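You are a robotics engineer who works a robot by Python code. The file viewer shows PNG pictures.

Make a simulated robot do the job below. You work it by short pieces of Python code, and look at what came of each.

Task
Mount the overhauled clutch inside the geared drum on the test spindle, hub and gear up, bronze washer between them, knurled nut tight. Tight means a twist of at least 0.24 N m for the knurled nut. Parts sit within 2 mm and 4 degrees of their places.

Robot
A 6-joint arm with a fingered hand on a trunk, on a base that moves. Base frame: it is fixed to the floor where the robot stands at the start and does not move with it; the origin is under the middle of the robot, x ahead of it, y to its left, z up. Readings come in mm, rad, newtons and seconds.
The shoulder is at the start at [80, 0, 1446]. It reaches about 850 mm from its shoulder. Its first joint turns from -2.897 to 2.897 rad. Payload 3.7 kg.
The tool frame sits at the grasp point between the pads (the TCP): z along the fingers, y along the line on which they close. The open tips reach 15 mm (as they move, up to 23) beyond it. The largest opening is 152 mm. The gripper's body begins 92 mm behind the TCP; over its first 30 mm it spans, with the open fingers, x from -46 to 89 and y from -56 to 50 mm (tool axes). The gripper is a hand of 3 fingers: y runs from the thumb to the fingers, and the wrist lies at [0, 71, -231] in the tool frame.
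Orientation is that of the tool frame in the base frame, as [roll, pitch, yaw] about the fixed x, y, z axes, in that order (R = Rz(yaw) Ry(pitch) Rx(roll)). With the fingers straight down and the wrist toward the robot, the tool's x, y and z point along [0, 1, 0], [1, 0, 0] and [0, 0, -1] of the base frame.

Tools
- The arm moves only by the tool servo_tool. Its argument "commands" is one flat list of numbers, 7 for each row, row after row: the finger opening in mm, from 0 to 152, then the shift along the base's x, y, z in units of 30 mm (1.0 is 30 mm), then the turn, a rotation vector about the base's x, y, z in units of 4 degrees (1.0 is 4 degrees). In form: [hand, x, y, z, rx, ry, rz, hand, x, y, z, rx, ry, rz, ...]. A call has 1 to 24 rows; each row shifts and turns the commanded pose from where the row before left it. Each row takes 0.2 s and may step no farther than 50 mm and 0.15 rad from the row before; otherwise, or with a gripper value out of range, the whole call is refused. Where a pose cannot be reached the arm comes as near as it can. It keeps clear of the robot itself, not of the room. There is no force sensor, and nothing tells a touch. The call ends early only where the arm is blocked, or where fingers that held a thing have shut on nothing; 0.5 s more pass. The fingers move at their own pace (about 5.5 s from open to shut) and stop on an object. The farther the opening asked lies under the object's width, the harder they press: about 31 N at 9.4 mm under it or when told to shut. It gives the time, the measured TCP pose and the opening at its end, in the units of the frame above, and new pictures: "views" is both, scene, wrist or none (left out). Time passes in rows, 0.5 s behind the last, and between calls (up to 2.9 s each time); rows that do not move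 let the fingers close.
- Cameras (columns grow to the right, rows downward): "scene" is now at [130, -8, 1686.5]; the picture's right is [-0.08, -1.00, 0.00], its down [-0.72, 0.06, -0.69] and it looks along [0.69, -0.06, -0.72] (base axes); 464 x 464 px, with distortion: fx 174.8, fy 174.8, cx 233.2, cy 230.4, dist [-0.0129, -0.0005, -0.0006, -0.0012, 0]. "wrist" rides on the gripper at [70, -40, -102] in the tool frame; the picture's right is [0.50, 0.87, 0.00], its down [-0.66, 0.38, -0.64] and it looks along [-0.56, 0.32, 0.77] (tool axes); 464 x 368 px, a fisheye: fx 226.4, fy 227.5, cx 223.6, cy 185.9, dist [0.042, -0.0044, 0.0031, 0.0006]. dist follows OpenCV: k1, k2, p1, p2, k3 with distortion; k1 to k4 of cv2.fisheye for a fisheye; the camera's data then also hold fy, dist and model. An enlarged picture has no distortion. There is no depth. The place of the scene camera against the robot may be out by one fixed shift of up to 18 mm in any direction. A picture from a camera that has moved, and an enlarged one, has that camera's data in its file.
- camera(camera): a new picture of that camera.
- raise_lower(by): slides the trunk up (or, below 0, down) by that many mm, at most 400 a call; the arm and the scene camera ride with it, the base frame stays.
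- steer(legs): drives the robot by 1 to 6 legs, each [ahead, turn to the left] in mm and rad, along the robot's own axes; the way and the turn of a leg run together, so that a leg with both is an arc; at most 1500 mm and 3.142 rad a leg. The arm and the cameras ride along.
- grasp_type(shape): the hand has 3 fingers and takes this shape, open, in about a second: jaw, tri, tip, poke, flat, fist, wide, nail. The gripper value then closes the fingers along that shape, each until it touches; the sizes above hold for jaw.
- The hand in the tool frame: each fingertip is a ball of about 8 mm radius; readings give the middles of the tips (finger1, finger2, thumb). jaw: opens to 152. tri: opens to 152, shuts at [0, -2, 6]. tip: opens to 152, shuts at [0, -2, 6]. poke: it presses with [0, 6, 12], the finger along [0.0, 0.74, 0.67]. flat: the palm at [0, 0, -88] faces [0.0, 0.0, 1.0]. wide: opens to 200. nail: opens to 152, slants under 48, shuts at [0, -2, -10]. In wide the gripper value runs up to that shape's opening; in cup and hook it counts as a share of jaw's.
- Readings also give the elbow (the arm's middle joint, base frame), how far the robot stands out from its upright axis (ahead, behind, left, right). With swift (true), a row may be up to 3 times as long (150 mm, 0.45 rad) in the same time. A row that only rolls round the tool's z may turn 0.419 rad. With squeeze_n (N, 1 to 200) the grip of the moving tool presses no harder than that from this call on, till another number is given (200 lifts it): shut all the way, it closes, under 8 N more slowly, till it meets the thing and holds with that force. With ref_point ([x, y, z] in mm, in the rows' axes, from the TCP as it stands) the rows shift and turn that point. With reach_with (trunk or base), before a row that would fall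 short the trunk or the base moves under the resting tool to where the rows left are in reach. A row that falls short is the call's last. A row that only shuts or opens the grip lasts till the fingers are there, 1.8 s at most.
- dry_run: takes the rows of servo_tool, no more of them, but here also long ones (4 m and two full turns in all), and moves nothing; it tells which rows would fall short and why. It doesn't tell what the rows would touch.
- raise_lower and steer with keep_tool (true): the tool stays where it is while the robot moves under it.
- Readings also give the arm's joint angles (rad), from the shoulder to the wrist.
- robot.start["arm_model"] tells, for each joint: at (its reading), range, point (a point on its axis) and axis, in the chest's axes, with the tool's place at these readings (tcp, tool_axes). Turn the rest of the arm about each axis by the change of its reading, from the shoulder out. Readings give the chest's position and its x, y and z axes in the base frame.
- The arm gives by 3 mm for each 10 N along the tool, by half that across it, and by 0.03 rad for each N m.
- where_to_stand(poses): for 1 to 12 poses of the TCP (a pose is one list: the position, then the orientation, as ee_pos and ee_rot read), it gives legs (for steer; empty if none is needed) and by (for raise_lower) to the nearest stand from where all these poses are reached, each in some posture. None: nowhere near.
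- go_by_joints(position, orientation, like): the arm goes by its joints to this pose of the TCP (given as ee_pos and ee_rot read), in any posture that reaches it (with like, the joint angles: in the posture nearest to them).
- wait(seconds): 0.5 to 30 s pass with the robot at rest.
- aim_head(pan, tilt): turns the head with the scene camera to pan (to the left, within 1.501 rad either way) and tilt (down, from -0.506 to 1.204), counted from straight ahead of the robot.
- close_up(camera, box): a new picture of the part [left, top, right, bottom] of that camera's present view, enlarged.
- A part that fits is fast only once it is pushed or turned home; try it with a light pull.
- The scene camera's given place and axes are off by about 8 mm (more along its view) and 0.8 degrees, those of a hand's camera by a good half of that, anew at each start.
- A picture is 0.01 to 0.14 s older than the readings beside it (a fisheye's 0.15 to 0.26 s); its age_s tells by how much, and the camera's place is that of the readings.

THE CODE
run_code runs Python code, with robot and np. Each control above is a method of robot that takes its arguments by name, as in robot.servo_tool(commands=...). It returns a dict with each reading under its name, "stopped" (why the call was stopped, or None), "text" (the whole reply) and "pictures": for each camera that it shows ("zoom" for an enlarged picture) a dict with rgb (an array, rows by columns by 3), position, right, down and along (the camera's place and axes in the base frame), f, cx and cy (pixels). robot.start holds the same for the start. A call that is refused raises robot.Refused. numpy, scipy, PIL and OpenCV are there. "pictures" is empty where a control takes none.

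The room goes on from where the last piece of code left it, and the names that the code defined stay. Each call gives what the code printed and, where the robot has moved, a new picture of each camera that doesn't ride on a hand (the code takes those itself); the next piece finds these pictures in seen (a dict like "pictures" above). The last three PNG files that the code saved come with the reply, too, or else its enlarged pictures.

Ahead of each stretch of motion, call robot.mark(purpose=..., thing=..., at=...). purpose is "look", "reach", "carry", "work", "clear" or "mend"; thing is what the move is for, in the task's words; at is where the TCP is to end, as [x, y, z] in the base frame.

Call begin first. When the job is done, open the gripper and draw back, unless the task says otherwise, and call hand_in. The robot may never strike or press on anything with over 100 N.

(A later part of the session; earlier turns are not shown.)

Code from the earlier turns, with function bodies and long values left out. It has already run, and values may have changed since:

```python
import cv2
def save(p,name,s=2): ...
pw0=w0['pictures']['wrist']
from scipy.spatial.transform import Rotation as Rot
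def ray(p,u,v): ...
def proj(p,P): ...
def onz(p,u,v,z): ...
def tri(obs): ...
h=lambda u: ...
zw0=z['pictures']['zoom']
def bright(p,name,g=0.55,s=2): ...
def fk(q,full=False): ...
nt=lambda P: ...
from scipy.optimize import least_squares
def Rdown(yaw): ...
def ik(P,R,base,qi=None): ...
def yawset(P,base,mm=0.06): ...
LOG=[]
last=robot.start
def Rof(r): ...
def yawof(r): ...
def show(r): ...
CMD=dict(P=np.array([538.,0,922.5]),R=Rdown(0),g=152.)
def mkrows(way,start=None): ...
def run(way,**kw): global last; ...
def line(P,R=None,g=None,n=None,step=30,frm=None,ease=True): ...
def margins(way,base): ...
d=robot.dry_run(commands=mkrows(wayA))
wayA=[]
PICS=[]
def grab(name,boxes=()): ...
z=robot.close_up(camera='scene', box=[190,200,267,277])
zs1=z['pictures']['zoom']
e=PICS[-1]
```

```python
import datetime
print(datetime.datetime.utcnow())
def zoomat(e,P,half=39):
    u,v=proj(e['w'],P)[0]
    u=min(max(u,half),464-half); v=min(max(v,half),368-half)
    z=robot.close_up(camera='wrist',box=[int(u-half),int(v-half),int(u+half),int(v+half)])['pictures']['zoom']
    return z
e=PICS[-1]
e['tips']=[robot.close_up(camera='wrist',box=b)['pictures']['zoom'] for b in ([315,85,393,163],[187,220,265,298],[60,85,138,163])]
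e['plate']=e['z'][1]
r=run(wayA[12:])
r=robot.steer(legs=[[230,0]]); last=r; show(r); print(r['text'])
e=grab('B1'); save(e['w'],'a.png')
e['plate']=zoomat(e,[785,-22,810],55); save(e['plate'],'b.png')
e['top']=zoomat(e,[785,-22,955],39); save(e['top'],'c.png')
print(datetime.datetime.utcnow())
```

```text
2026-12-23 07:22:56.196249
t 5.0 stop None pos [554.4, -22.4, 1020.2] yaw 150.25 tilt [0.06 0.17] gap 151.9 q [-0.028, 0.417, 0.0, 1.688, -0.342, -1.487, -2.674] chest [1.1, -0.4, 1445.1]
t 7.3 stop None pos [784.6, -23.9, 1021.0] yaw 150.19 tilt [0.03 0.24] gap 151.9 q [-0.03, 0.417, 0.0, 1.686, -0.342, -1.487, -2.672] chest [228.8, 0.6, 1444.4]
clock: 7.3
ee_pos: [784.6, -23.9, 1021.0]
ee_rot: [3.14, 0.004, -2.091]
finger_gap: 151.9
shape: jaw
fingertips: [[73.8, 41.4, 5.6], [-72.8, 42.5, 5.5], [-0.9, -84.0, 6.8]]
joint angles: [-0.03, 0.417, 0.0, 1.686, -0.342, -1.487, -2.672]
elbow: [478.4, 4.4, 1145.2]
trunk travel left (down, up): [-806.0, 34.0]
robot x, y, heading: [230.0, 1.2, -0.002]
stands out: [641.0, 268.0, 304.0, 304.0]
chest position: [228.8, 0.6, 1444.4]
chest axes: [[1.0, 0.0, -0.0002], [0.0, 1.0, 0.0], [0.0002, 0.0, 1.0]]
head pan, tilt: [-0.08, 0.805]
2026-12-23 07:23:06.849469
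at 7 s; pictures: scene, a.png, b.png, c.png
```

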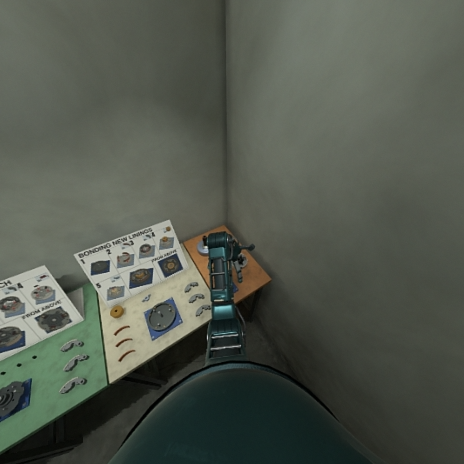

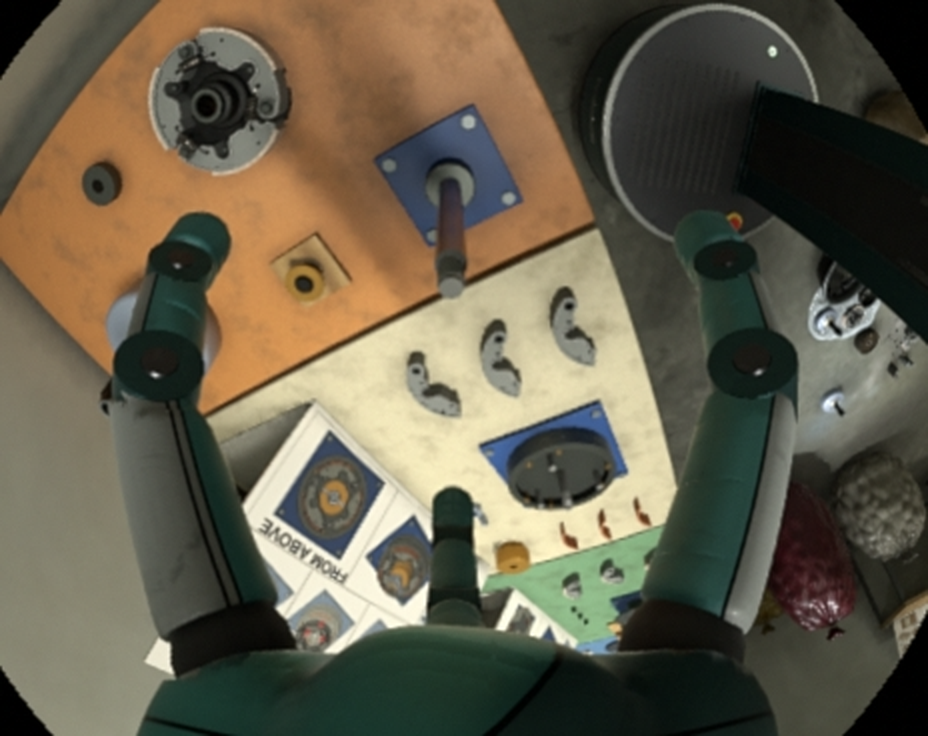

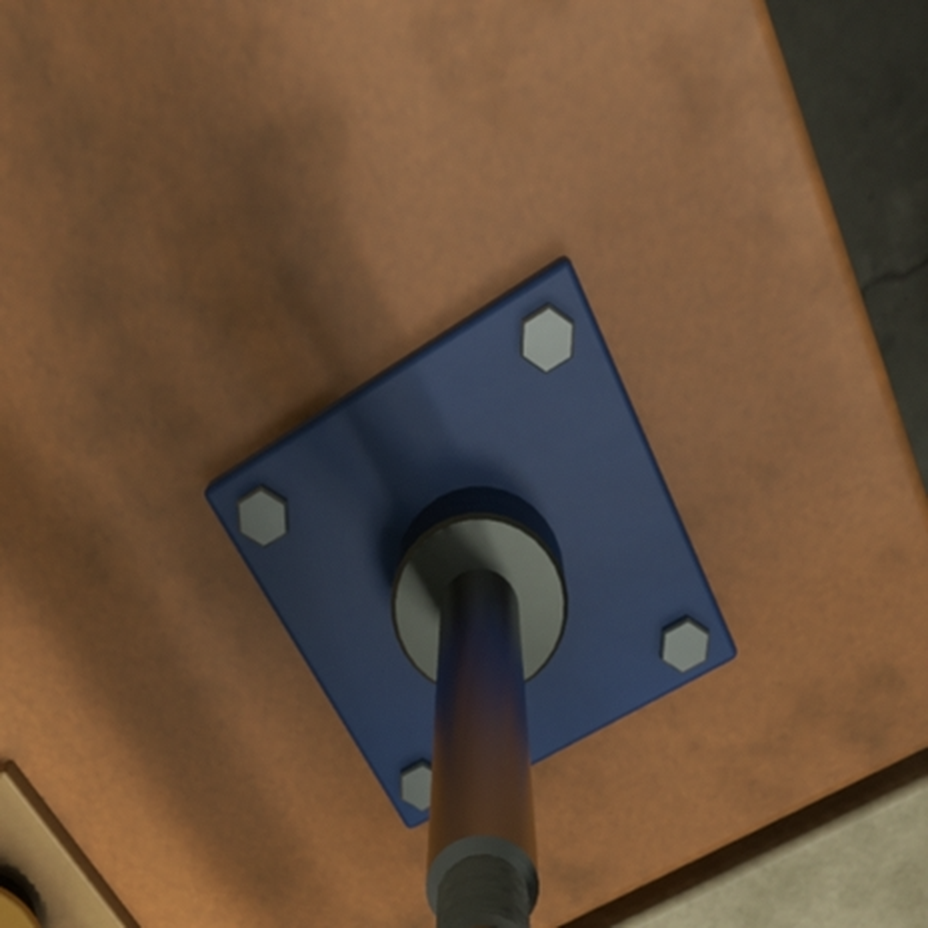

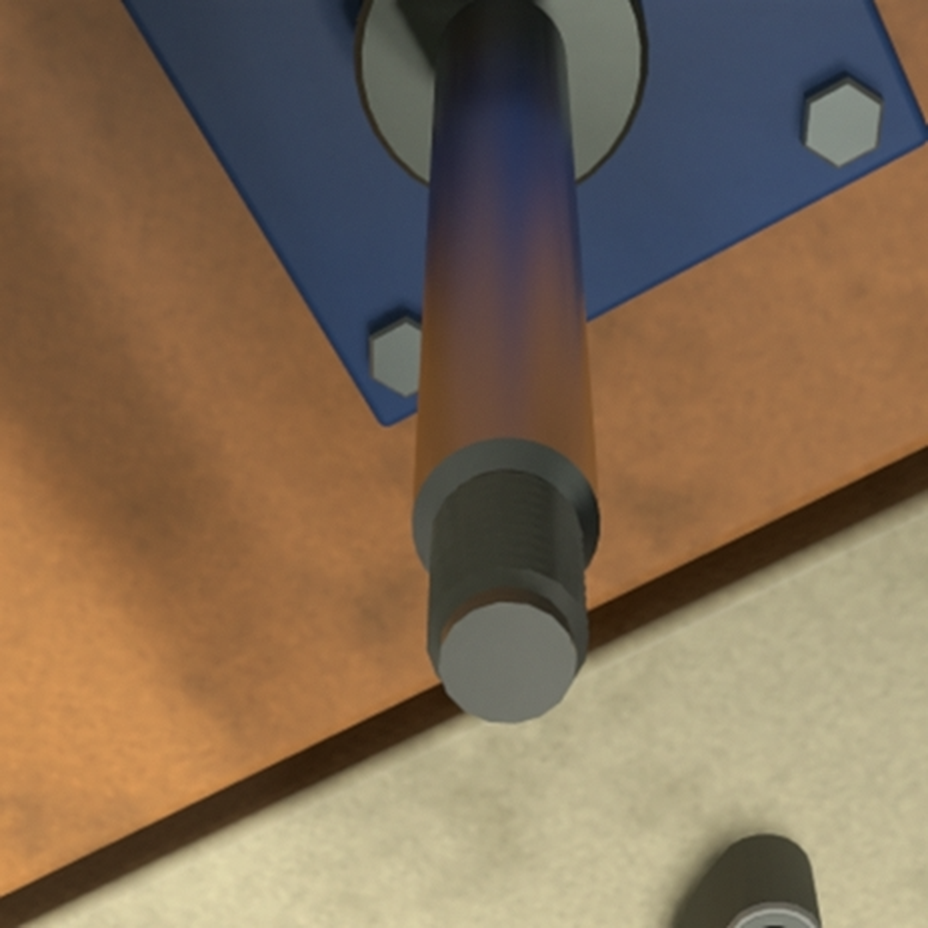

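```python
e=PICS[-1]
e['clutch']=zoomat(e,[938,-87,825],48); save(e['clutch'],'a.png')
e['washer']=zoomat(e,[890,55,820],39); save(e['washer'],'b.png')
e['nut']=zoomat(e,[1072,-44,812],39)
e['shoes']=robot.close_up(camera='wrist',box=[195,125,305,235])['pictures']['zoom']; save(e['shoes'],'c.png')
e['tips']=[robot.close_up(camera='wrist',box=b)['pictures']['zoom'] for b in ([315,85,393,163],[187,220,265,298],[60,85,138,163])]
for k in ('clutch','washer','nut','shoes','top','plate'): print(k,{a:v for a,v in e[k].items() if a!='rgb'})
```

```text
clutch {'position': array([ 784.1, -103.9, 1123.4]), 'right': array([-1., -0., -0.]), 'down': array([-0.  ,  0.76,  0.65]), 'along': array([-0.  ,  0.65, -0.76]), 'f': 534.7, 'cx': 630.5, 'cy': 692.0, 'age_s': 0.186}
washer {'position': array([ 784.1, -103.9, 1123.4]), 'right': array([-1., -0., -0.]), 'down': array([-0.  ,  0.76,  0.65]), 'along': array([-0.  ,  0.65, -0.76]), 'f': 1145.3, 'cx': 619.5, 'cy': 511.9, 'age_s': 0.186}
nut {'position': array([ 784.1, -103.9, 1123.4]), 'right': array([-1., -0., -0.]), 'down': array([-0.  ,  0.76,  0.65]), 'along': array([-0.  ,  0.65, -0.76]), 'f': 528.6, 'cx': 839.8, 'cy': 573.6, 'age_s': 0.186}
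shoes {'position': array([ 784.1, -103.9, 1123.4]), 'right': array([-1., -0., -0.]), 'down': array([-0.  ,  0.76,  0.65]), 'along': array([-0.  ,  0.65, -0.76]), 'f': 905.6, 'cx': 117.7, 'cy': 257.6, 'age_s': 0.186}
top {'position': array([ 784.1, -103.9, 1123.4]), 'right': array([-1., -0., -0.]), 'down': array([-0.  ,  0.76,  0.65]), 'along': array([-0.  ,  0.65, -0.76]), 'f': 1253.0, 'cx': 241.5, 'cy': 562.8, 'age_s': 0.186}
plate {'position': array([ 784.1, -103.9, 1123.4]), 'right': array([-1., -0., -0.]), 'down': array([-0.  ,  0.76,  0.65]), 'along': array([-0.  ,  0.65, -0.76]), 'f': 754.3, 'cx': 234.3, 'cy': 624.7, 'age_s': 0.186}
at 7 s; pictures: a.png, b.png, c.png
```

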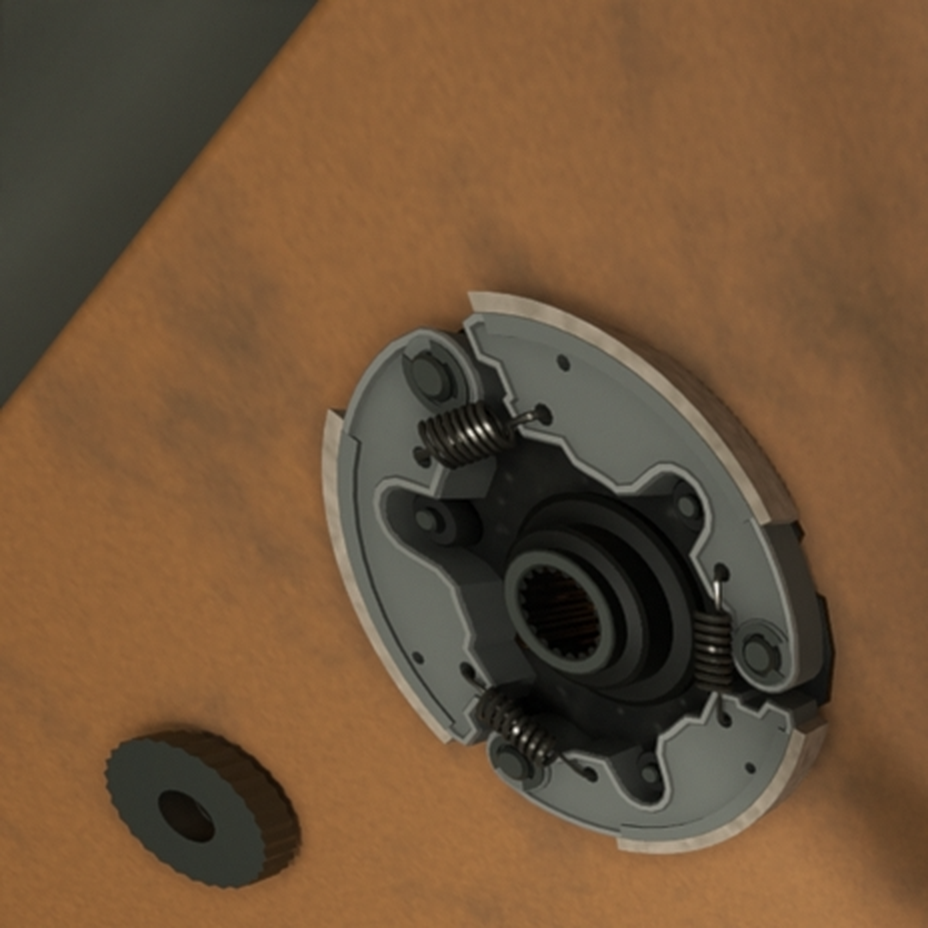

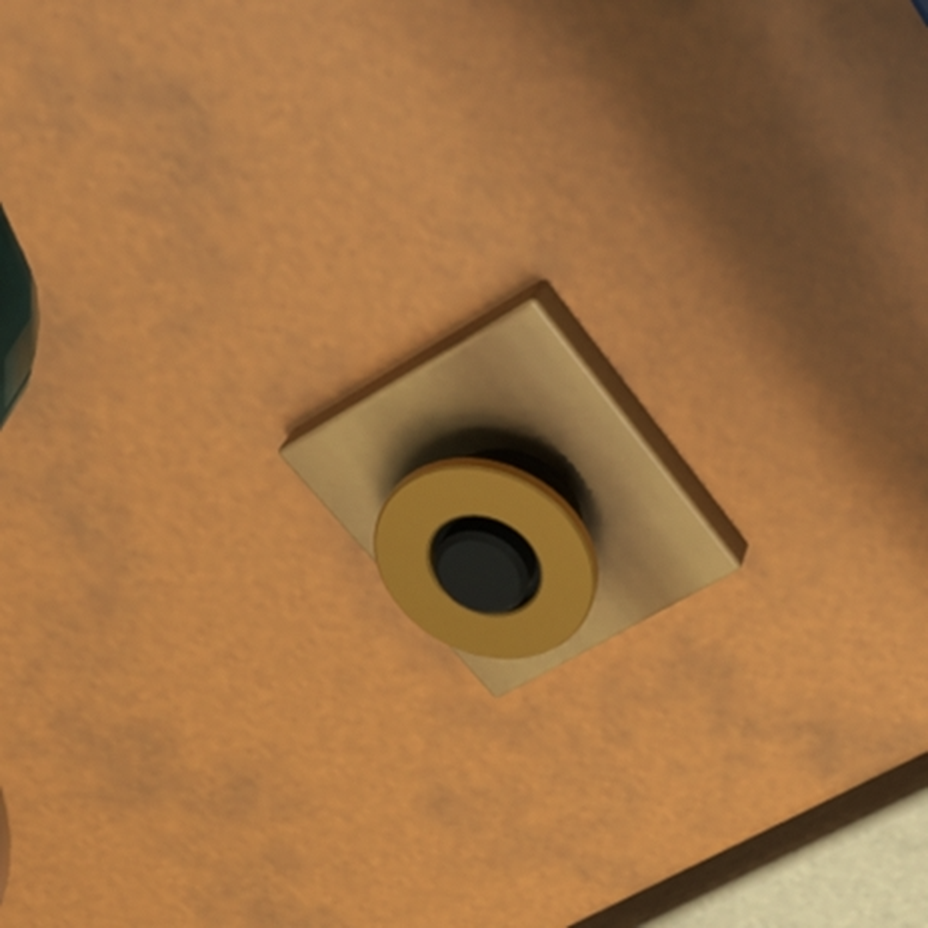

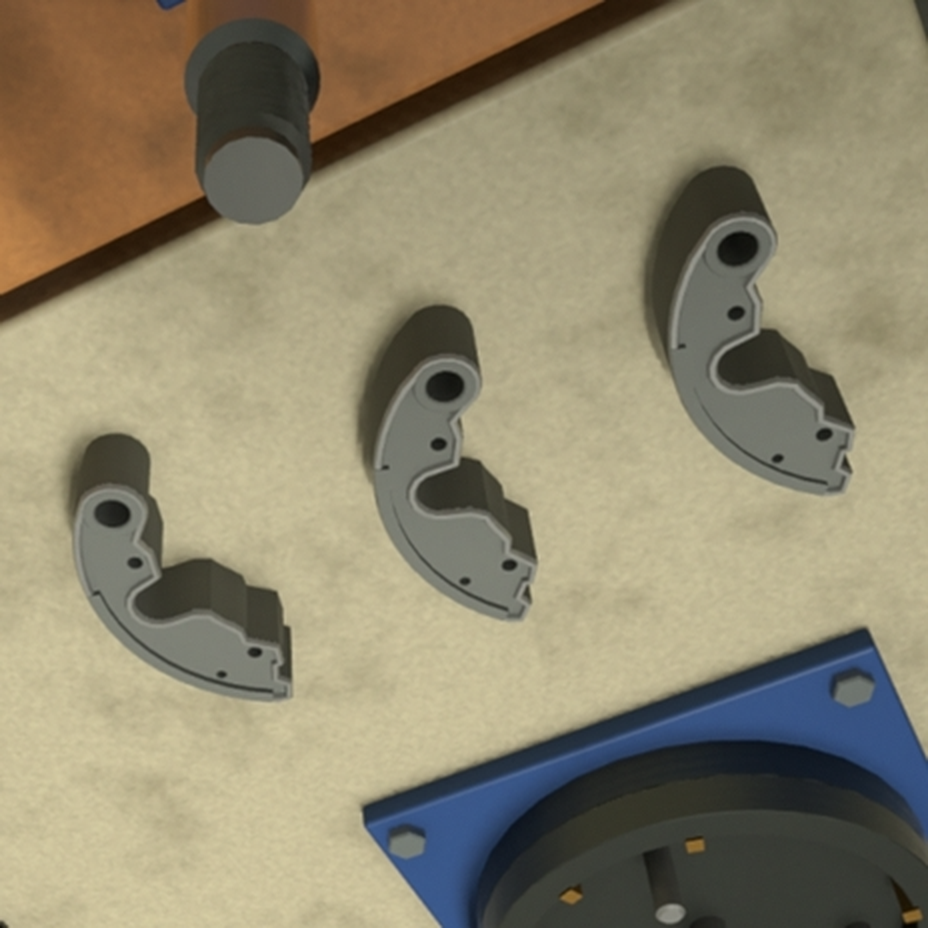

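```python
robot.mark(purpose='reach',thing='overhauled clutch',at=[935,-24,1020])
r=robot.steer(legs=[[152,0]]); last=r; show(r); print(r['text'])
e=grab('B2'); save(e['w'],'a.png')
e['plate']=zoomat(e,[785,-22,810],45); save(e['plate'],'b.png')
e['clutch']=zoomat(e,[938,-87,825],48); save(e['clutch'],'c.png')
```

```text
t 9.3 stop None pos [933.5, -26.1, 1020.5] yaw 149.79 tilt [0.14 0.18] gap 151.9 q [-0.03, 0.417, 0.0, 1.686, -0.342, -1.487, -2.672] chest [379.9, -0.8, 1445.7]
clock: 9.3
ee_pos: [933.5, -26.1, 1020.5]
ee_rot: [-3.141, 0.004, -2.098]
finger_gap: 151.9
shape: jaw
fingertips: [[73.8, 41.4, 5.6], [-72.8, 42.5, 5.5], [-0.9, -84.0, 6.8]]
joint angles: [-0.03, 0.417, 0.0, 1.686, -0.342, -1.487, -2.672]
elbow: [627.1, 2.7, 1148.6]
trunk travel left (down, up): [-806.0, 34.0]
robot x, y, heading: [375.5, -1.6, -0.007]
stands out: [641.0, 268.0, 304.0, 304.0]
chest position: [379.9, -0.8, 1445.7]
chest axes: [[1.0, -0.0035, -0.0003], [0.0035, 1.0, 0.0], [0.0003, 0.0, 1.0]]
head pan, tilt: [-0.08, 0.805]
at 9 s; pictures: scene, a.png, b.png, c.png
```

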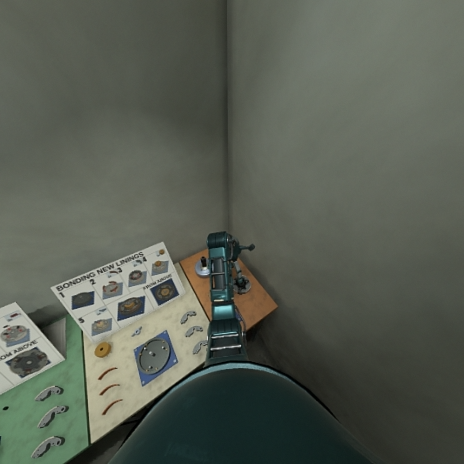

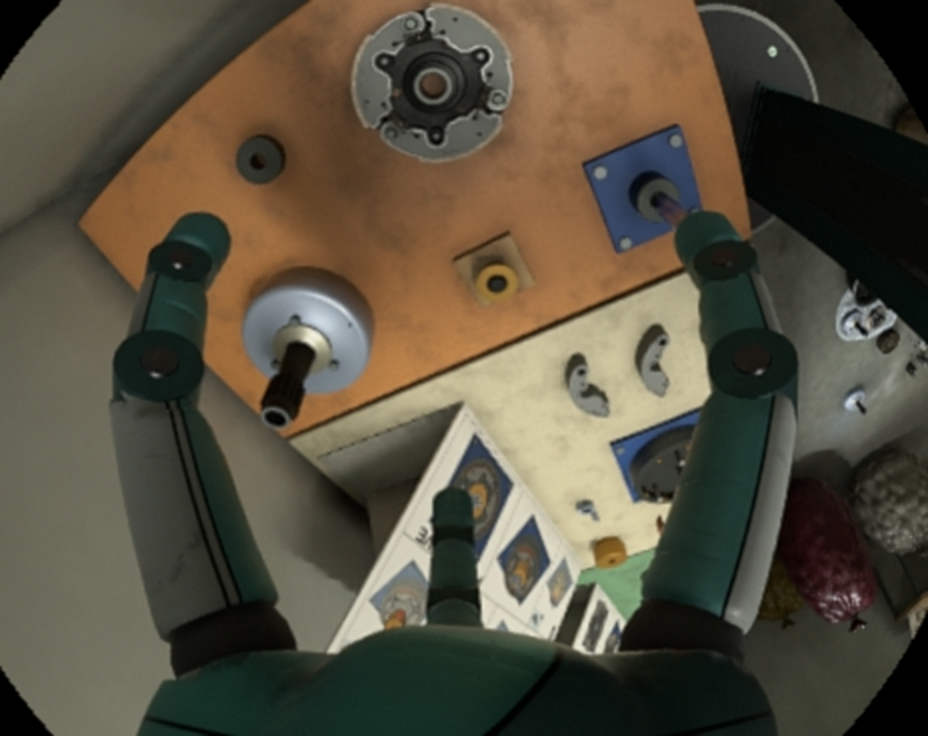

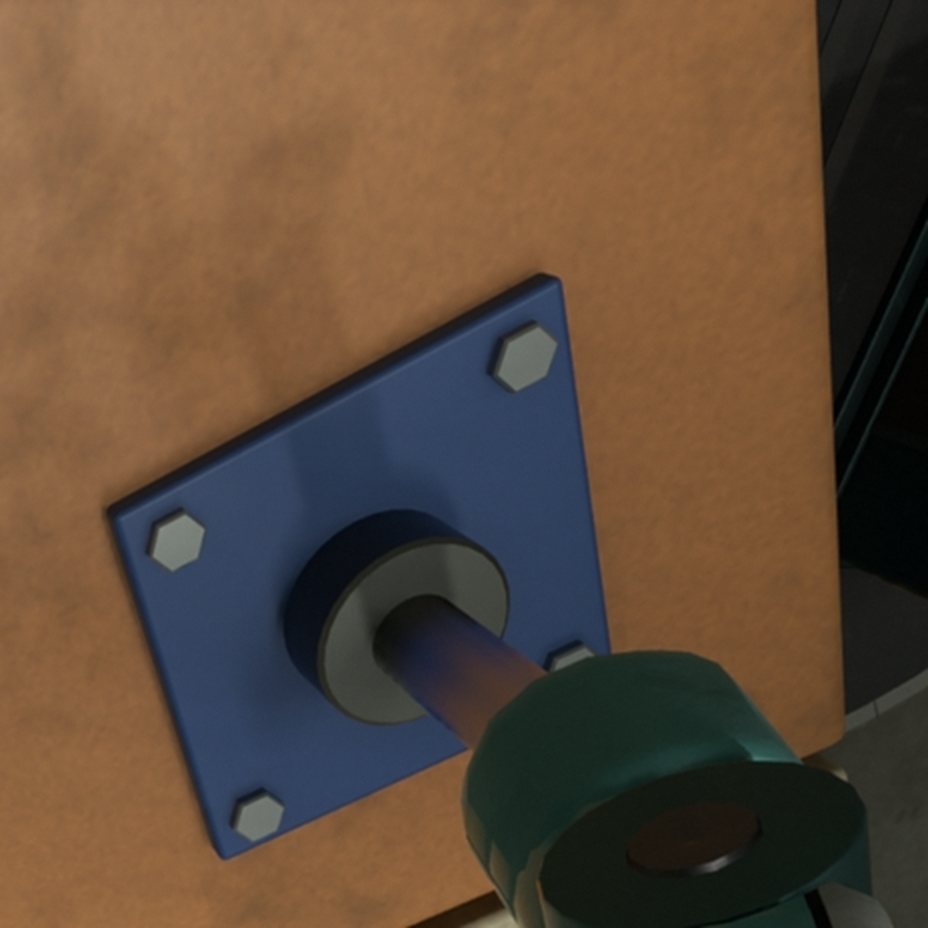

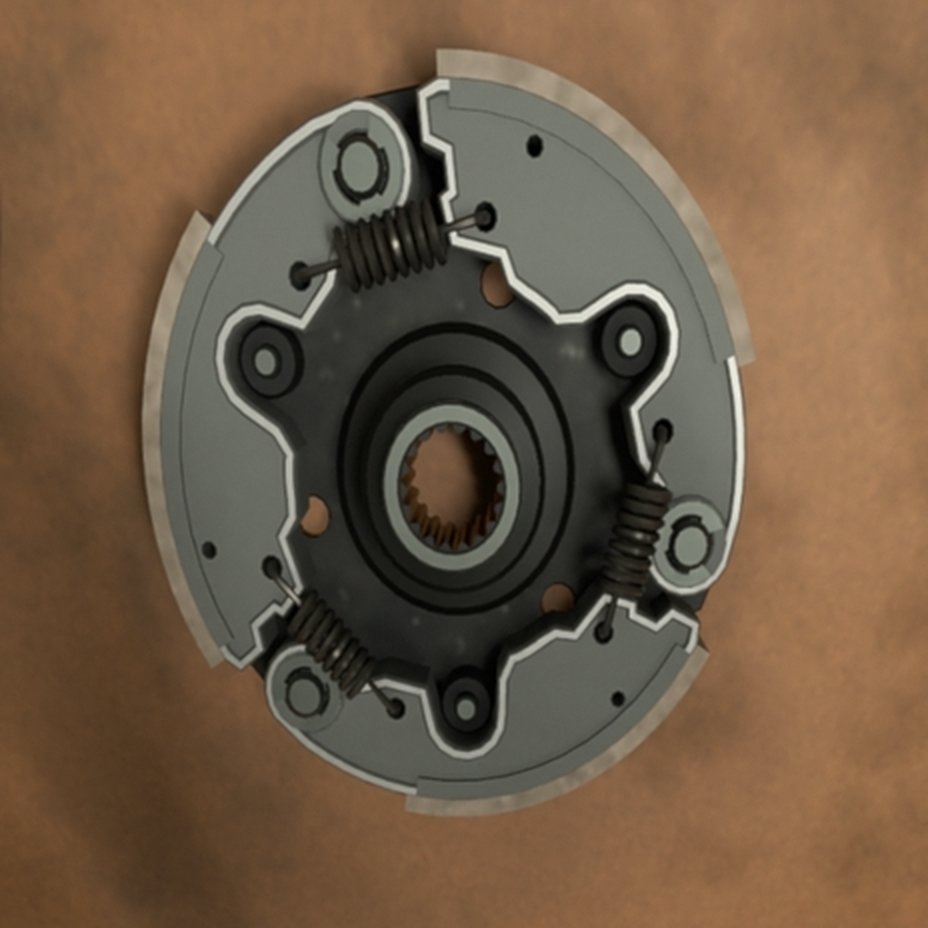

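```python
e=PICS[-1]
e['washer']=zoomat(e,[890,55,820],39); save(e['washer'],'a.png')
e['nut']=zoomat(e,[1072,-44,812],39)
e['drum']=zoomat(e,[1060,104,850],50); save(e['drum'],'b.png')
e['shoes']=robot.close_up(camera='wrist',box=[265,150,355,240])['pictures']['zoom']; save(e['shoes'],'c.png')
```

```text
at 9 s; pictures: a.png, b.png, c.png
```

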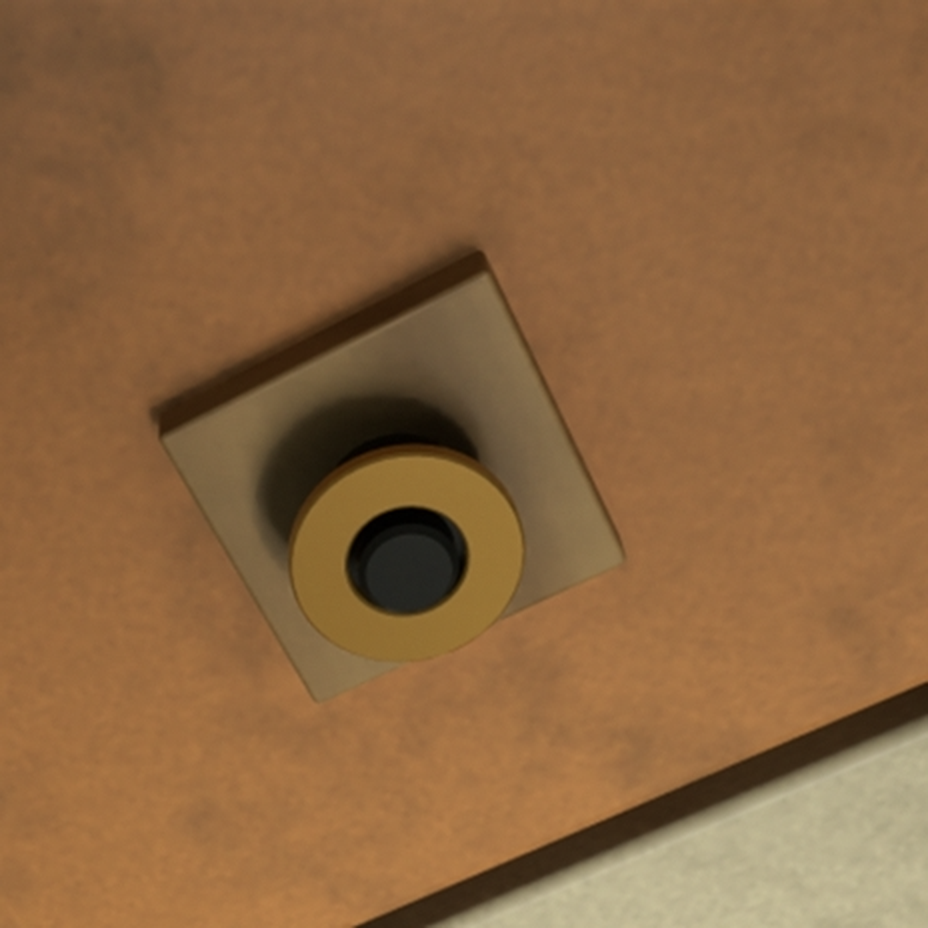

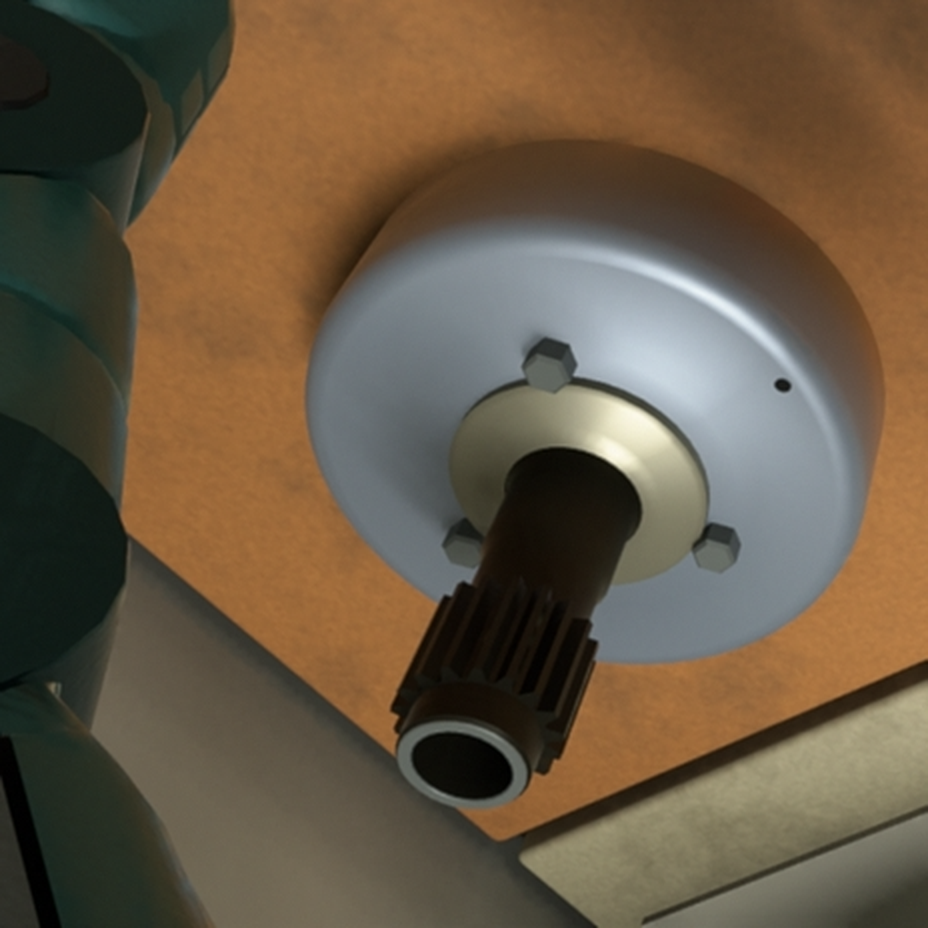

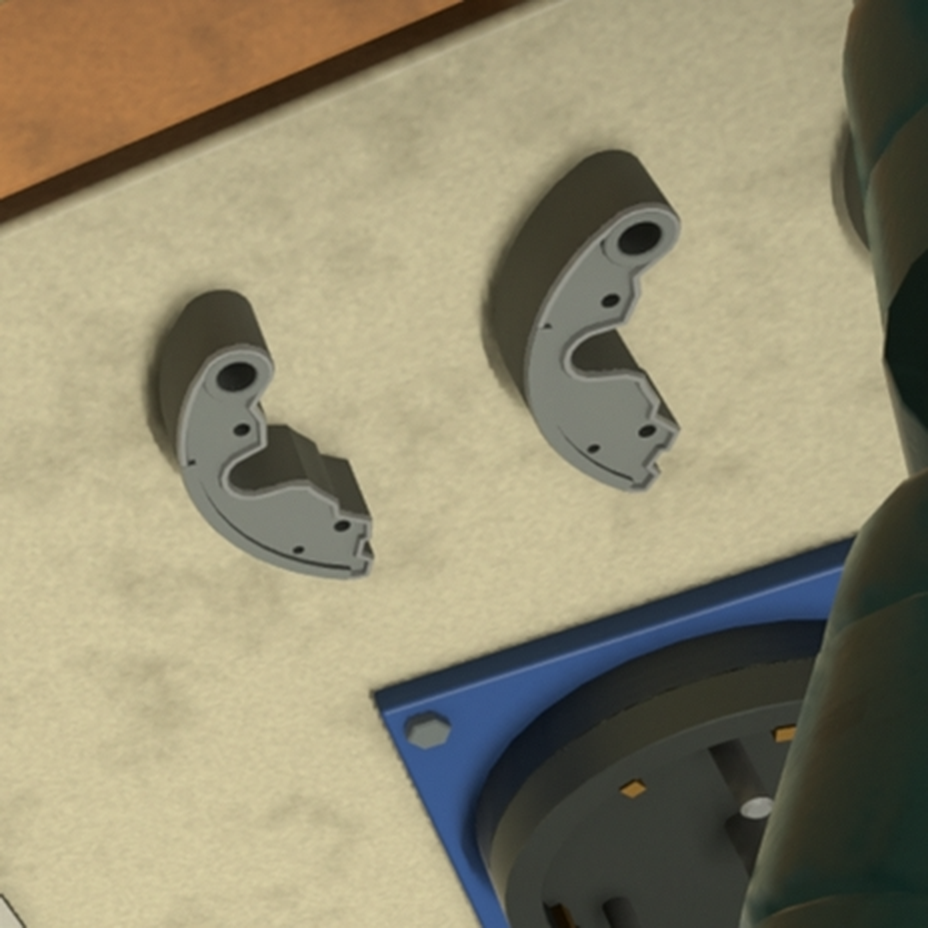

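```python
def virt(p,P,fov=30,size=900,up=None,g=1.0):
    # re-aimed pinhole view of picture p toward point P
    o=np.array(p['position'],float); a=np.array(P,float)-o; a/=np.linalg.norm(a)
    d=np.array(p['down']) if up is None else -np.array(up,float)
    rr=np.cross(d,a); rr/=np.linalg.norm(rr); d=np.cross(a,rr)
    f=size/2/np.tan(np.radians(fov/2)); c=(size-1)/2
    U,V=np.meshgrid(np.arange(size),np.arange(size))
    X=o+100*(((U-c)/f)[...,None]*rr+((V-c)/f)[...,None]*d+a)
    uv=proj(p,X.reshape(-1,3)).reshape(size,size,2).astype('float32')
    im=cv2.remap(np.asarray(p['rgb']).astype('uint8'),uv[...,0],uv[...,1],cv2.INTER_CUBIC)
    im=((im/255.)**g*255).astype('uint8')
    return dict(rgb=im,position=o,right=rr,down=d,along=a,f=f,cx=c,cy=c)
e=PICS[-1]
save(e['nut'],'a.png')
t=PICS[1]['tips']
bright({'rgb':np.hstack([x['rgb'] for x in t])},'b.png',g=0.6,s=1)
z=robot.close_up(camera='scene', box=[190,228,267,305]); zs2=z['pictures']['zoom']; bright(zs2,'c.png',g=0.7)
```

```text
at 9 s; pictures: a.png, b.png, c.png
```

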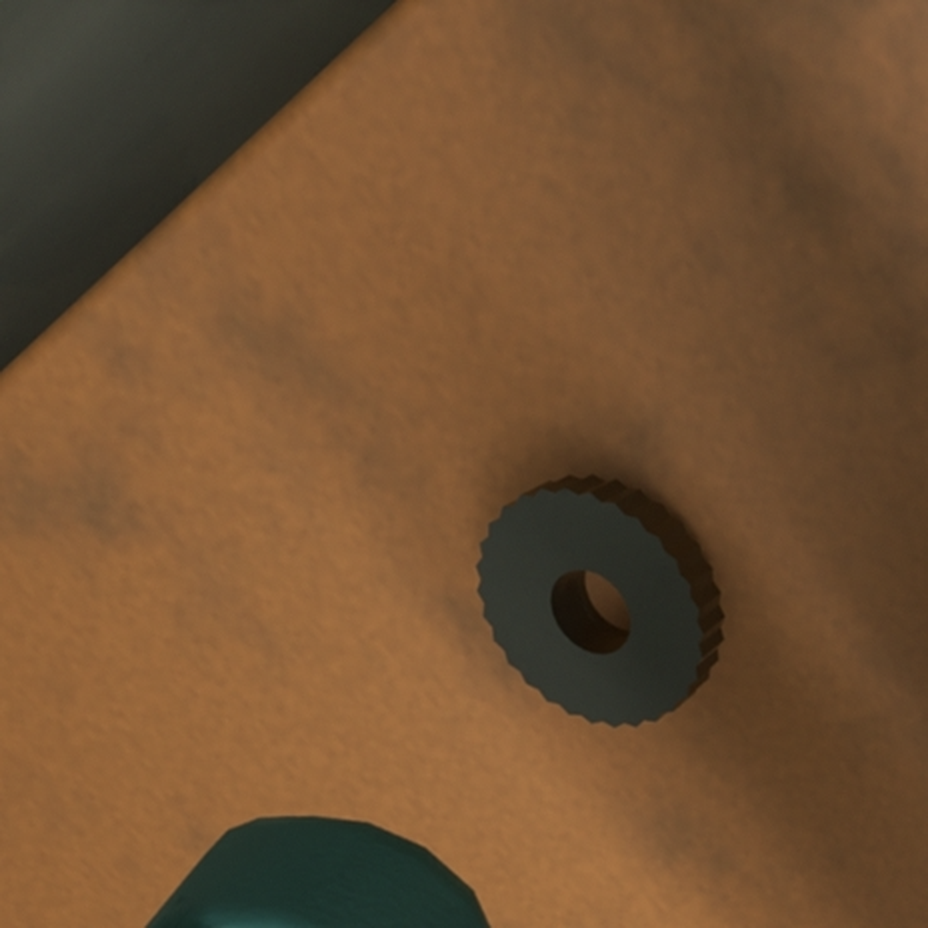

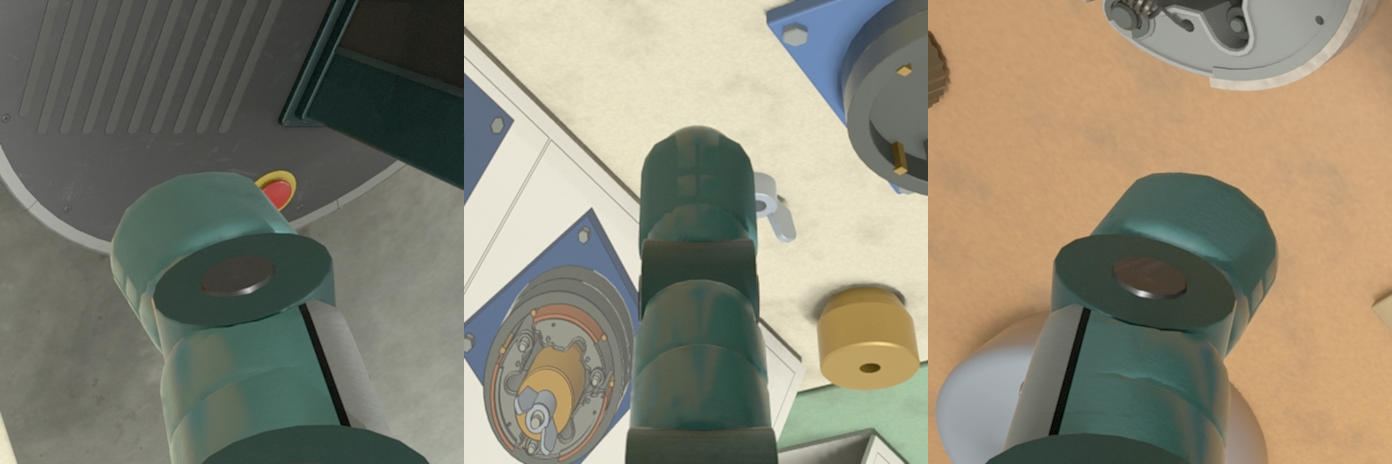

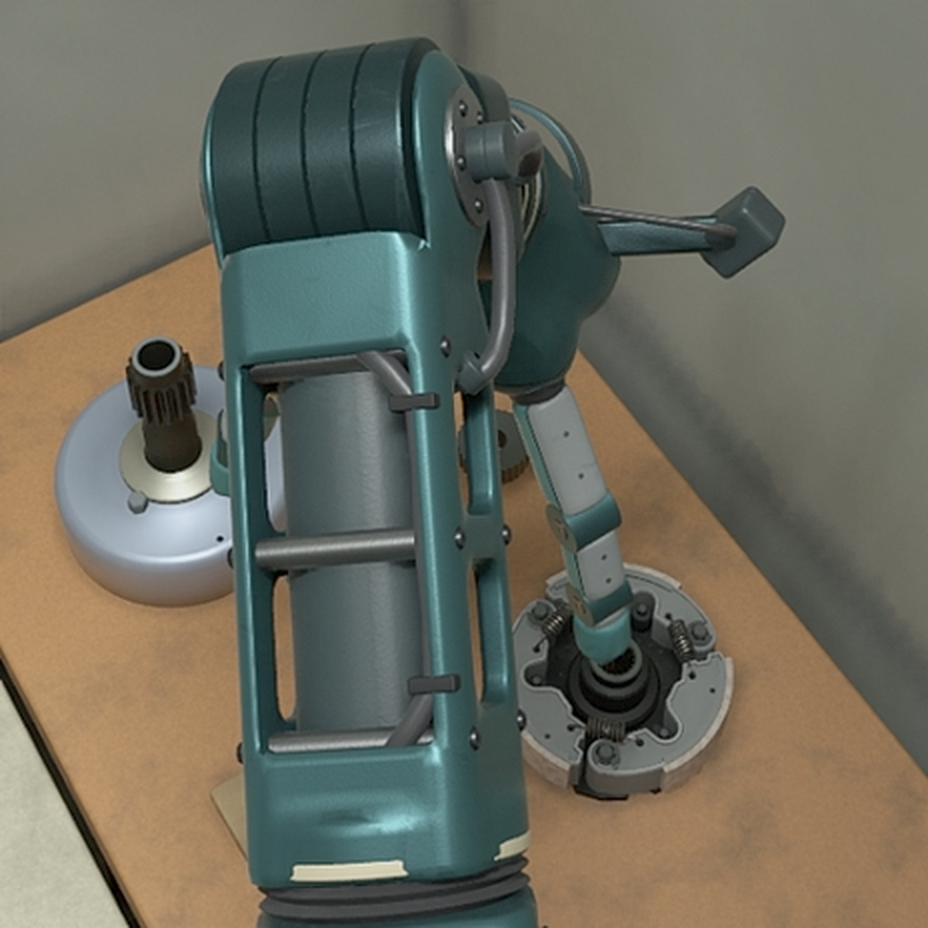

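```python
from scipy import ndimage as ndi
V0=dict(name='S0',r=robot.start,w=pw0,z0=zw0)
VIEWS={'S0':V0}; VIEWS.update({e['name']:e for e in PICS})
def blob(p,u,v,rad):
    u,v=h(u),h(v); rad=rad/2
    im=np.asarray(p['rgb']).astype(float)
    for it in range(3):
        Y,X=np.mgrid[0:im.shape[0],0:im.shape[1]]; d=np.hypot(X-u,Y-v)
        ci=np.median(im[d<=max(0.45*rad,1.0)],0); co=np.median(im[(d>1.3*rad)&(d<1.7*rad+1)],0)
        w=((im-co)@(ci-co))/((ci-co)@(ci-co)); w=np.clip((w-0.35)/0.4,0,1)*(d<1.45*rad)
        u,v=(w*X).sum()/w.sum(),(w*Y).sum()/w.sum()
    return u,v
def edgepts(p,C,r,w=1.0,ang=(0,360),n=90,pol=0,sig=0.7,axes=None):
    im=np.asarray(p['rgb']).astype(float); im=ndi.gaussian_filter(im,(sig,sig,0))
    th=np.radians(np.linspace(ang[0],ang[1],n,endpoint=False)); rs=np.linspace(r-w,r+w,41); out=[]
    ax=np.eye(3)[:2] if axes is None else axes
    for t in th:
        dv=np.cos(t)*ax[0]+np.sin(t)*ax[1]
        P=np.array(C)+rs[:,None]*dv; uv=proj(p,P)
        if uv.min()<1 or uv[:,0].max()>im.shape[1]-2 or uv[:,1].max()>im.shape[0]-2: continue
        pr=np.stack([ndi.map_coordinates(im[...,c],[uv[:,1],uv[:,0]],order=1) for c in range(3)],1)
        g=np.gradient(ndi.gaussian_filter1d(pr,1.5,axis=0),axis=0)
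        s=np.linalg.norm(g,axis=1) if np.isscalar(pol) and pol==0 else (g*pol).sum(1)
        k=int(np.argmax(s[2:-2]))+2
        if s[k]<=0 or k in (2,38): continue
        dk=0.5*(s[k-1]-s[k+1])/(s[k-1]-2*s[k]+s[k+1]+1e-9)
        out.append(np.array(C)+(rs[k]+np.clip(dk,-1,1)*(rs[1]-rs[0]))*dv)
    return np.array(out)
def fitcirc(p,C,r,w=1.0,ang=(0,360),pol=0,fixr=False,it=3):
    C=np.array(C,float)
    for i in range(it):
        E=edgepts(p,C,r,w*(1 if i==0 else 0.7),ang,pol=pol)
        f=lambda x:np.hypot(E[:,0]-x[0],E[:,1]-x[1])-(r if fixr else x[2])
        s=least_squares(f,[C[0],C[1],r],loss='soft_l1',f_scale=0.05); C[:2]=s.x[:2]
        if not fixr: r=s.x[2]
    return C,r,float(np.median(np.abs(s.fun))),len(E)
OBS=[]
def add(view,p,name,uv,sig=0.4): OBS.append((view,p,name,np.array(uv,float),sig))
def addb(view,key,d,sig=0.4):
    p=VIEWS[view][key] if isinstance(key,str) else key
    for n,(u,v,rad) in d.items():
        if rad: 
            uv=blob(p,u,v,rad)
            if np.hypot(uv[0]-h(u),uv[1]-h(v))>1.2: print('moved',view,n,np.array(uv)*2+.5,(u,v))
            add(view,p,n,uv,sig)
        else: add(view,p,n,(h(u),h(v)),1.0)
def addc(view,key,name,u,v,z,r,w=1.0,ang=(0,360),pol=0,sig=0.4):
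    p=VIEWS[view][key] if isinstance(key,str) else key
    C,rr,res,n=fitcirc(p,onz(p,h(u),h(v),z),r,w,ang,pol)
    uv=proj(p,C)[0]; print(view,name,C,'r %.2f res %.3f n %d'%(rr,res,n),uv*2+.5)
    add(view,p,name,uv,sig)
addb('S0','z0',dict(bFL=(293,59,6),bFR=(261,115,0),dhole=(650,135,0),dtop=(876,247,0),top=(480,325,0),nut=(483,205,0)))
addb('A90','plate',dict(bFR=(245,158,30),bFL=(651,162,30),bBR=(339,419,25),bBL=(704,423,25),kFR=(527,670,0),kFL=(785,671,0),kBL=(808,807,0)))
addb('A90',VIEWS['A90']['z'][0],dict(dhole=(608,578,4)))
addb('B1','plate',dict(bFR=(547,340,28),bBR=(262,517,26),bFL=(685,646,24)))
addb('B1','clutch',dict(h1=(563,362,7),h2=(418,658,6),h3=(750,768,5)))
addb('B1','washer',dict(kFR=(535,301,0),kBR=(281,453,0),kFL=(741,565,0),kBL=(497,696,0)))
addb('B1','shoes',dict(s3b=(135,563,7),s3c=(254,652,6),s3d=(221,674,4),s2b=(438,444,7),s2c=(509,565,7),s2d=(465,581,5),s1b=(736,313,8),s1c=(824,434,7),s1d=(777,458,5),wb=(407,843,15),wpin=(670,913,12)))
addb('B2','plate',dict(bFR=(527,359,30),bBR=(178,542,27),bBL=(259,816,23)))
addb('B2','clutch',dict(h1=(534,146,9),h2=(208,550,8),h3=(618,699,7)))
addb('B2','washer',dict(kFR=(486,273,0),kBR=(163,437,0),kFL=(624,560,0),kBL=(317,701,0)))
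addb('B2','drum',dict(dhole=(783,385,8)))
addb('B2','shoes',dict(s3b=(241,429,7),s3c=(342,525,7),s3d=(298,549,5),s2b=(610,300,8),s2c=(647,431,7),s2d=(593,448,5),wb=(428,733,18),wpin=(757,808,13)))
addc('B1','top','top',508,662,963,5.0,0.6,ang=(-30,210))
addc('B1','clutch','hub',559,612,837,11.5,1.0)
addc('B2','clutch','hub',451,488,837,11.5,1.0)
addc('B1','clutch','nut',186,815,811,6.2,1.0)
addc('B2','nut','nut',591,612,811,6.2,1.0)
addc('B1','washer','wash',486,563,825,8.5,1.0,pol=1)
addc('B2','washer','wash',407,561,825,8.5,1.0,pol=1)
addc('A90','plate','wash',654,821,825,17,1.5,ang=(-90,110),sig=1)
addc('B2','drum','dtop',463,764,913,8.5,1.0,pol=1)
addc('B1','plate','collar',480,608,825,16.5,1.5,ang=(130,410),pol=-1)
addc('B2','plate','collar',415,635,825,16.5,1.5,ang=(200,470),pol=-1)
```

```text
moved A90 bFR [236.3  162.83] (245, 158)
moved A90 bBR [337.05 428.27] (339, 419)
moved B1 wb [406.8  845.61] (407, 843)
moved B2 bBL [263.52 826.42] (259, 816)
moved B2 wpin [759.48 807.87] (757, 808)
B1 top [782.43 -12.21 963.  ] r 5.00 res 0.039 n 90 [507.04 663.36]
B1 hub [937.72 -81.28 837.  ] r 10.98 res 0.081 n 90 [559.31 613.62]
B2 hub [941.58 -80.15 837.  ] r 10.72 res 0.025 n 90 [451.1 489.4]
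B1 nut [1068.78  -35.35  811.  ] r 6.28 res 0.088 n 90 [186.16 816.08]
B2 nut [1067.31  -34.18  811.  ] r 6.31 res 0.030 n 90 [590.44 612.21]
B1 wash [894.38  61.17 825.  ] r 8.07 res 0.052 n 90 [484.76 565.49]
B2 wash [895.57  62.35 825.  ] r 8.26 res 0.032 n 90 [406.86 561.63]
A90 wash [901.88  61.23 825.  ] r 15.70 res 0.087 n 90 [653.06 821.91]
B2 dtop [1053.53  116.17  913.  ] r 8.26 res 0.073 n 90 [461.82 766.  ]
B1 collar [782.48 -11.48 825.  ] r 15.99 res 0.043 n 86 [479.09 609.27]
B2 collar [782.3  -10.32 825.  ] r 15.96 res 0.033 n 90 [413.88 635.63]
at 9 s; pictures: none, as the robot has not moved
```

```python
man={('A90','bFR'):(245,158),('A90','bBR'):(339,419),('B1','wb'):(407,844),('B2','bBL'):(259,816),('B2','wpin'):(757,808),('A90','bBL'):(704,423),('A90','bFL'):(651,162)}
OBS=[(v,p,n,np.array([h(x) for x in man[(v,n)]]),0.6) if (v,n) in man else (v,p,n,uv,s) for v,p,n,uv,s in OBS]
def camR(p):
    M=np.stack([p['right'],p['down'],p['along']],1); U,_,Vt=np.linalg.svd(M); return U@Vt
for k,e in VIEWS.items():
    R=Rof(e['r']); print(k,R.T@(e['w']['position']-np.array(e['r']['ee_pos'])),np.degrees(Rot.from_matrix(R.T@camR(e['w'])).as_rotvec()))
TC=np.mean([Rof(e['r']).T@(e['w']['position']-np.array(e['r']['ee_pos'])) for e in VIEWS.values()],0)
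RC=Rot.from_matrix([Rof(e['r']).T@camR(e['w']) for e in VIEWS.values()]).mean().as_matrix()
def toolpose(e):
    R=camR(e['w'])@RC.T; return e['w']['position']-R@TC,R
VERT=[('top','collar')]; LEVEL=[('bFR','bFL','bBR','bBL'),('kFR','kFL','kBR','kBL'),('h1','h2','h3'),('s3b','s3c','s3d','s2b','s2c','s2d','s1b','s1c','s1d')]
BA={}
def ba(sp=0.5,sr=0.0015,verbose=True):
    vs=[k for k in VIEWS if any(o[0]==k for o in OBS)]
    names=sorted({o[2] for o in OBS}); names=[n for n in names if len({o[0] for o in OBS if o[2]==n})>1]
    obs=[o for o in OBS if o[2] in names]
    X0=np.array([BA['X'][n] if n in BA.get('X',{}) else tri([(o[1],*o[3]) for o in obs if o[2]==n])[0] for n in names])
    tp={k:toolpose(VIEWS[k]) for k in vs}; ni={n:i for i,n in enumerate(names)}
    def unpack(x):
        tc=TC+x[:3]; rc=Rot.from_rotvec(x[3:6]/1000).as_matrix()@RC; cams={};tools={}
        for i,k in enumerate(vs):
            d=x[6+6*i:12+6*i]; P=tp[k][0]+d[:3]; R=Rot.from_rotvec(d[3:]/1000).as_matrix()@tp[k][1]
            cams[k]=(P+R@tc,R@rc); tools[k]=(P,R)
        return tc,rc,cams,tools,X0+x[6+6*len(vs):].reshape(-1,3)
    def res(x):
        tc,rc,cams,tools,X=unpack(x); out=[]
        for v,p,n,uv,s in obs:
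            c=cams[v][1].T@(X[ni[n]]-cams[v][0]); e=(c[:2]/c[2]*p['f']+[p['cx'],p['cy']]-uv)/s
            out.append(e/(1+(e@e)/9)**0.25)
        out+=[x[:3]/3,x[3:6]/6]
        for i in range(len(vs)): out+=[x[6+6*i:9+6*i]/sp,x[9+6*i:12+6*i]/(sr*1000)]
        for a,b in VERT:
            if a in ni and b in ni: out.append((X[ni[a],:2]-X[ni[b],:2])/0.1)
        for L in LEVEL:
            z=np.array([X[ni[a],2] for a in L if a in ni])
            if len(z)>1: out.append((z-z.mean())/0.1)
        return np.concatenate(out)
    s=least_squares(res,np.zeros(6+6*len(vs)+X0.size))
    tc,rc,cams,tools,X=unpack(s.x); cov=np.linalg.inv(s.jac.T@s.jac); sd=np.sqrt(np.diag(cov))
    BA.update(tc=tc,rc=rc,cams=cams,tools=tools,X={n:X[i] for n,i in ni.items()})
    print('cost',2*s.cost,'dof',len(s.fun)-len(s.x)); print('ext',s.x[:6],'sd',sd[:6])
    for i,k in enumerate(vs): print(k,s.x[6+6*i:12+6*i],tools[k][0])
    if verbose:
        for n,i in ni.items(): print(n,X[i],sd[6+6*len(vs)+3*i:][:3])
    for j,o in enumerate(obs):
        e=s.fun[2*j:2*j+2]
        if e@e>7: print('big',o[0],o[2],e)
def cal(view,p):
    if view in BA['cams']: o,R=BA['cams'][view]
    else:
        P,Rt=toolpose(VIEWS[view]); o,R=P+Rt@BA['tc'],Rt@BA['rc']
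    q=dict(p); q.update(position=o,right=R[:,0],down=R[:,1],along=R[:,2]); return q
ba()
```

```text
S0 [  70.67  -39.6  -103.49] [-36.16 -20.84  57.48]
A90 [  69.15  -40.49 -101.86] [-36.2  -20.92  57.53]
B1 [  69.26  -39.17 -102.74] [-36.15 -20.97  57.47]
B2 [  66.74  -39.15 -102.74] [-36.34 -20.68  57.35]
cost 31.822200140197275 dof 65
ext [ 5.19 -4.82  0.13 -0.17  0.68  1.73] sd [0.75 0.96 3.   1.43 1.6  2.78]
S0 [ 0.26  0.04  0.3  -0.14 -1.02  0.13] [537.49   1.32 923.52]
A90 [-0.48 -0.36 -0.1  -0.75  0.73 -1.22] [554.95 -11.19 960.67]
B1 [ 0.46  0.72 -0.17  0.63 -0.21  0.59] [ 784.81  -23.22 1020.87]
B2 [-0.24 -0.41 -0.04 -0.1  -0.25  0.42] [ 933.48  -24.32 1020.55]
bBL [796.74  23.24 810.67] [0.73 0.61 3.18]
bBR [826.35 -30.15 810.62] [0.83 0.7  3.18]
bFL [742.82  -6.32 810.7 ] [0.65 0.6  3.17]
bFR [772.52 -59.99 810.67] [0.78 0.71 3.17]
collar [784.6  -18.23 826.58] [0.72 0.64 3.2 ]
dhole [1010.17   83.98  834.7 ] [1.23 1.04 3.25]
dtop [1053.47  105.58  915.52] [1.41 1.55 3.25]
h1 [ 929.82 -128.25  820.74] [1.19 1.01 3.17]
h2 [985.13 -77.93 820.76] [1.25 1.02 3.17]
h3 [913.88 -55.22 820.74] [1.04 0.86 3.17]
hub [943.05 -87.13 830.45] [1.15 0.95 3.18]
kBL [906.38  88.48 806.33] [0.93 0.79 3.22]
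kBR [929.73  45.95 806.34] [1.02 0.83 3.22]
kFL [863.69  65.02 806.32] [0.84 0.7  3.22]
kFR [887.3   22.55 806.34] [0.92 0.75 3.22]
nut [1066.86  -42.79  814.95] [1.54 1.15 3.26]
s2b [743.08 127.91 817.65] [0.59 0.64 3.29]
s2c [724.52 162.47 817.66] [0.6  0.7  3.29]
s2d [734.15 167.43 817.66] [0.61 0.71 3.29]
s3b [809.1  161.97 817.65] [0.7  0.75 3.29]
s3c [781.78 190.09 817.66] [0.68 0.79 3.29]
s3d [789.67 197.51 817.66] [0.7  0.81 3.29]
top [784.59 -18.24 962.32] [0.72 0.65 3.06]
wash [896.92  55.35 823.82] [0.9  0.74 3.2 ]
wb [740.47 268.57 810.9 ] [0.85 1.4  3.47]
wpin [677.9  256.66 842.41] [0.82 1.34 3.4 ]
at 9 s; pictures: none, as the robot has not moved
```

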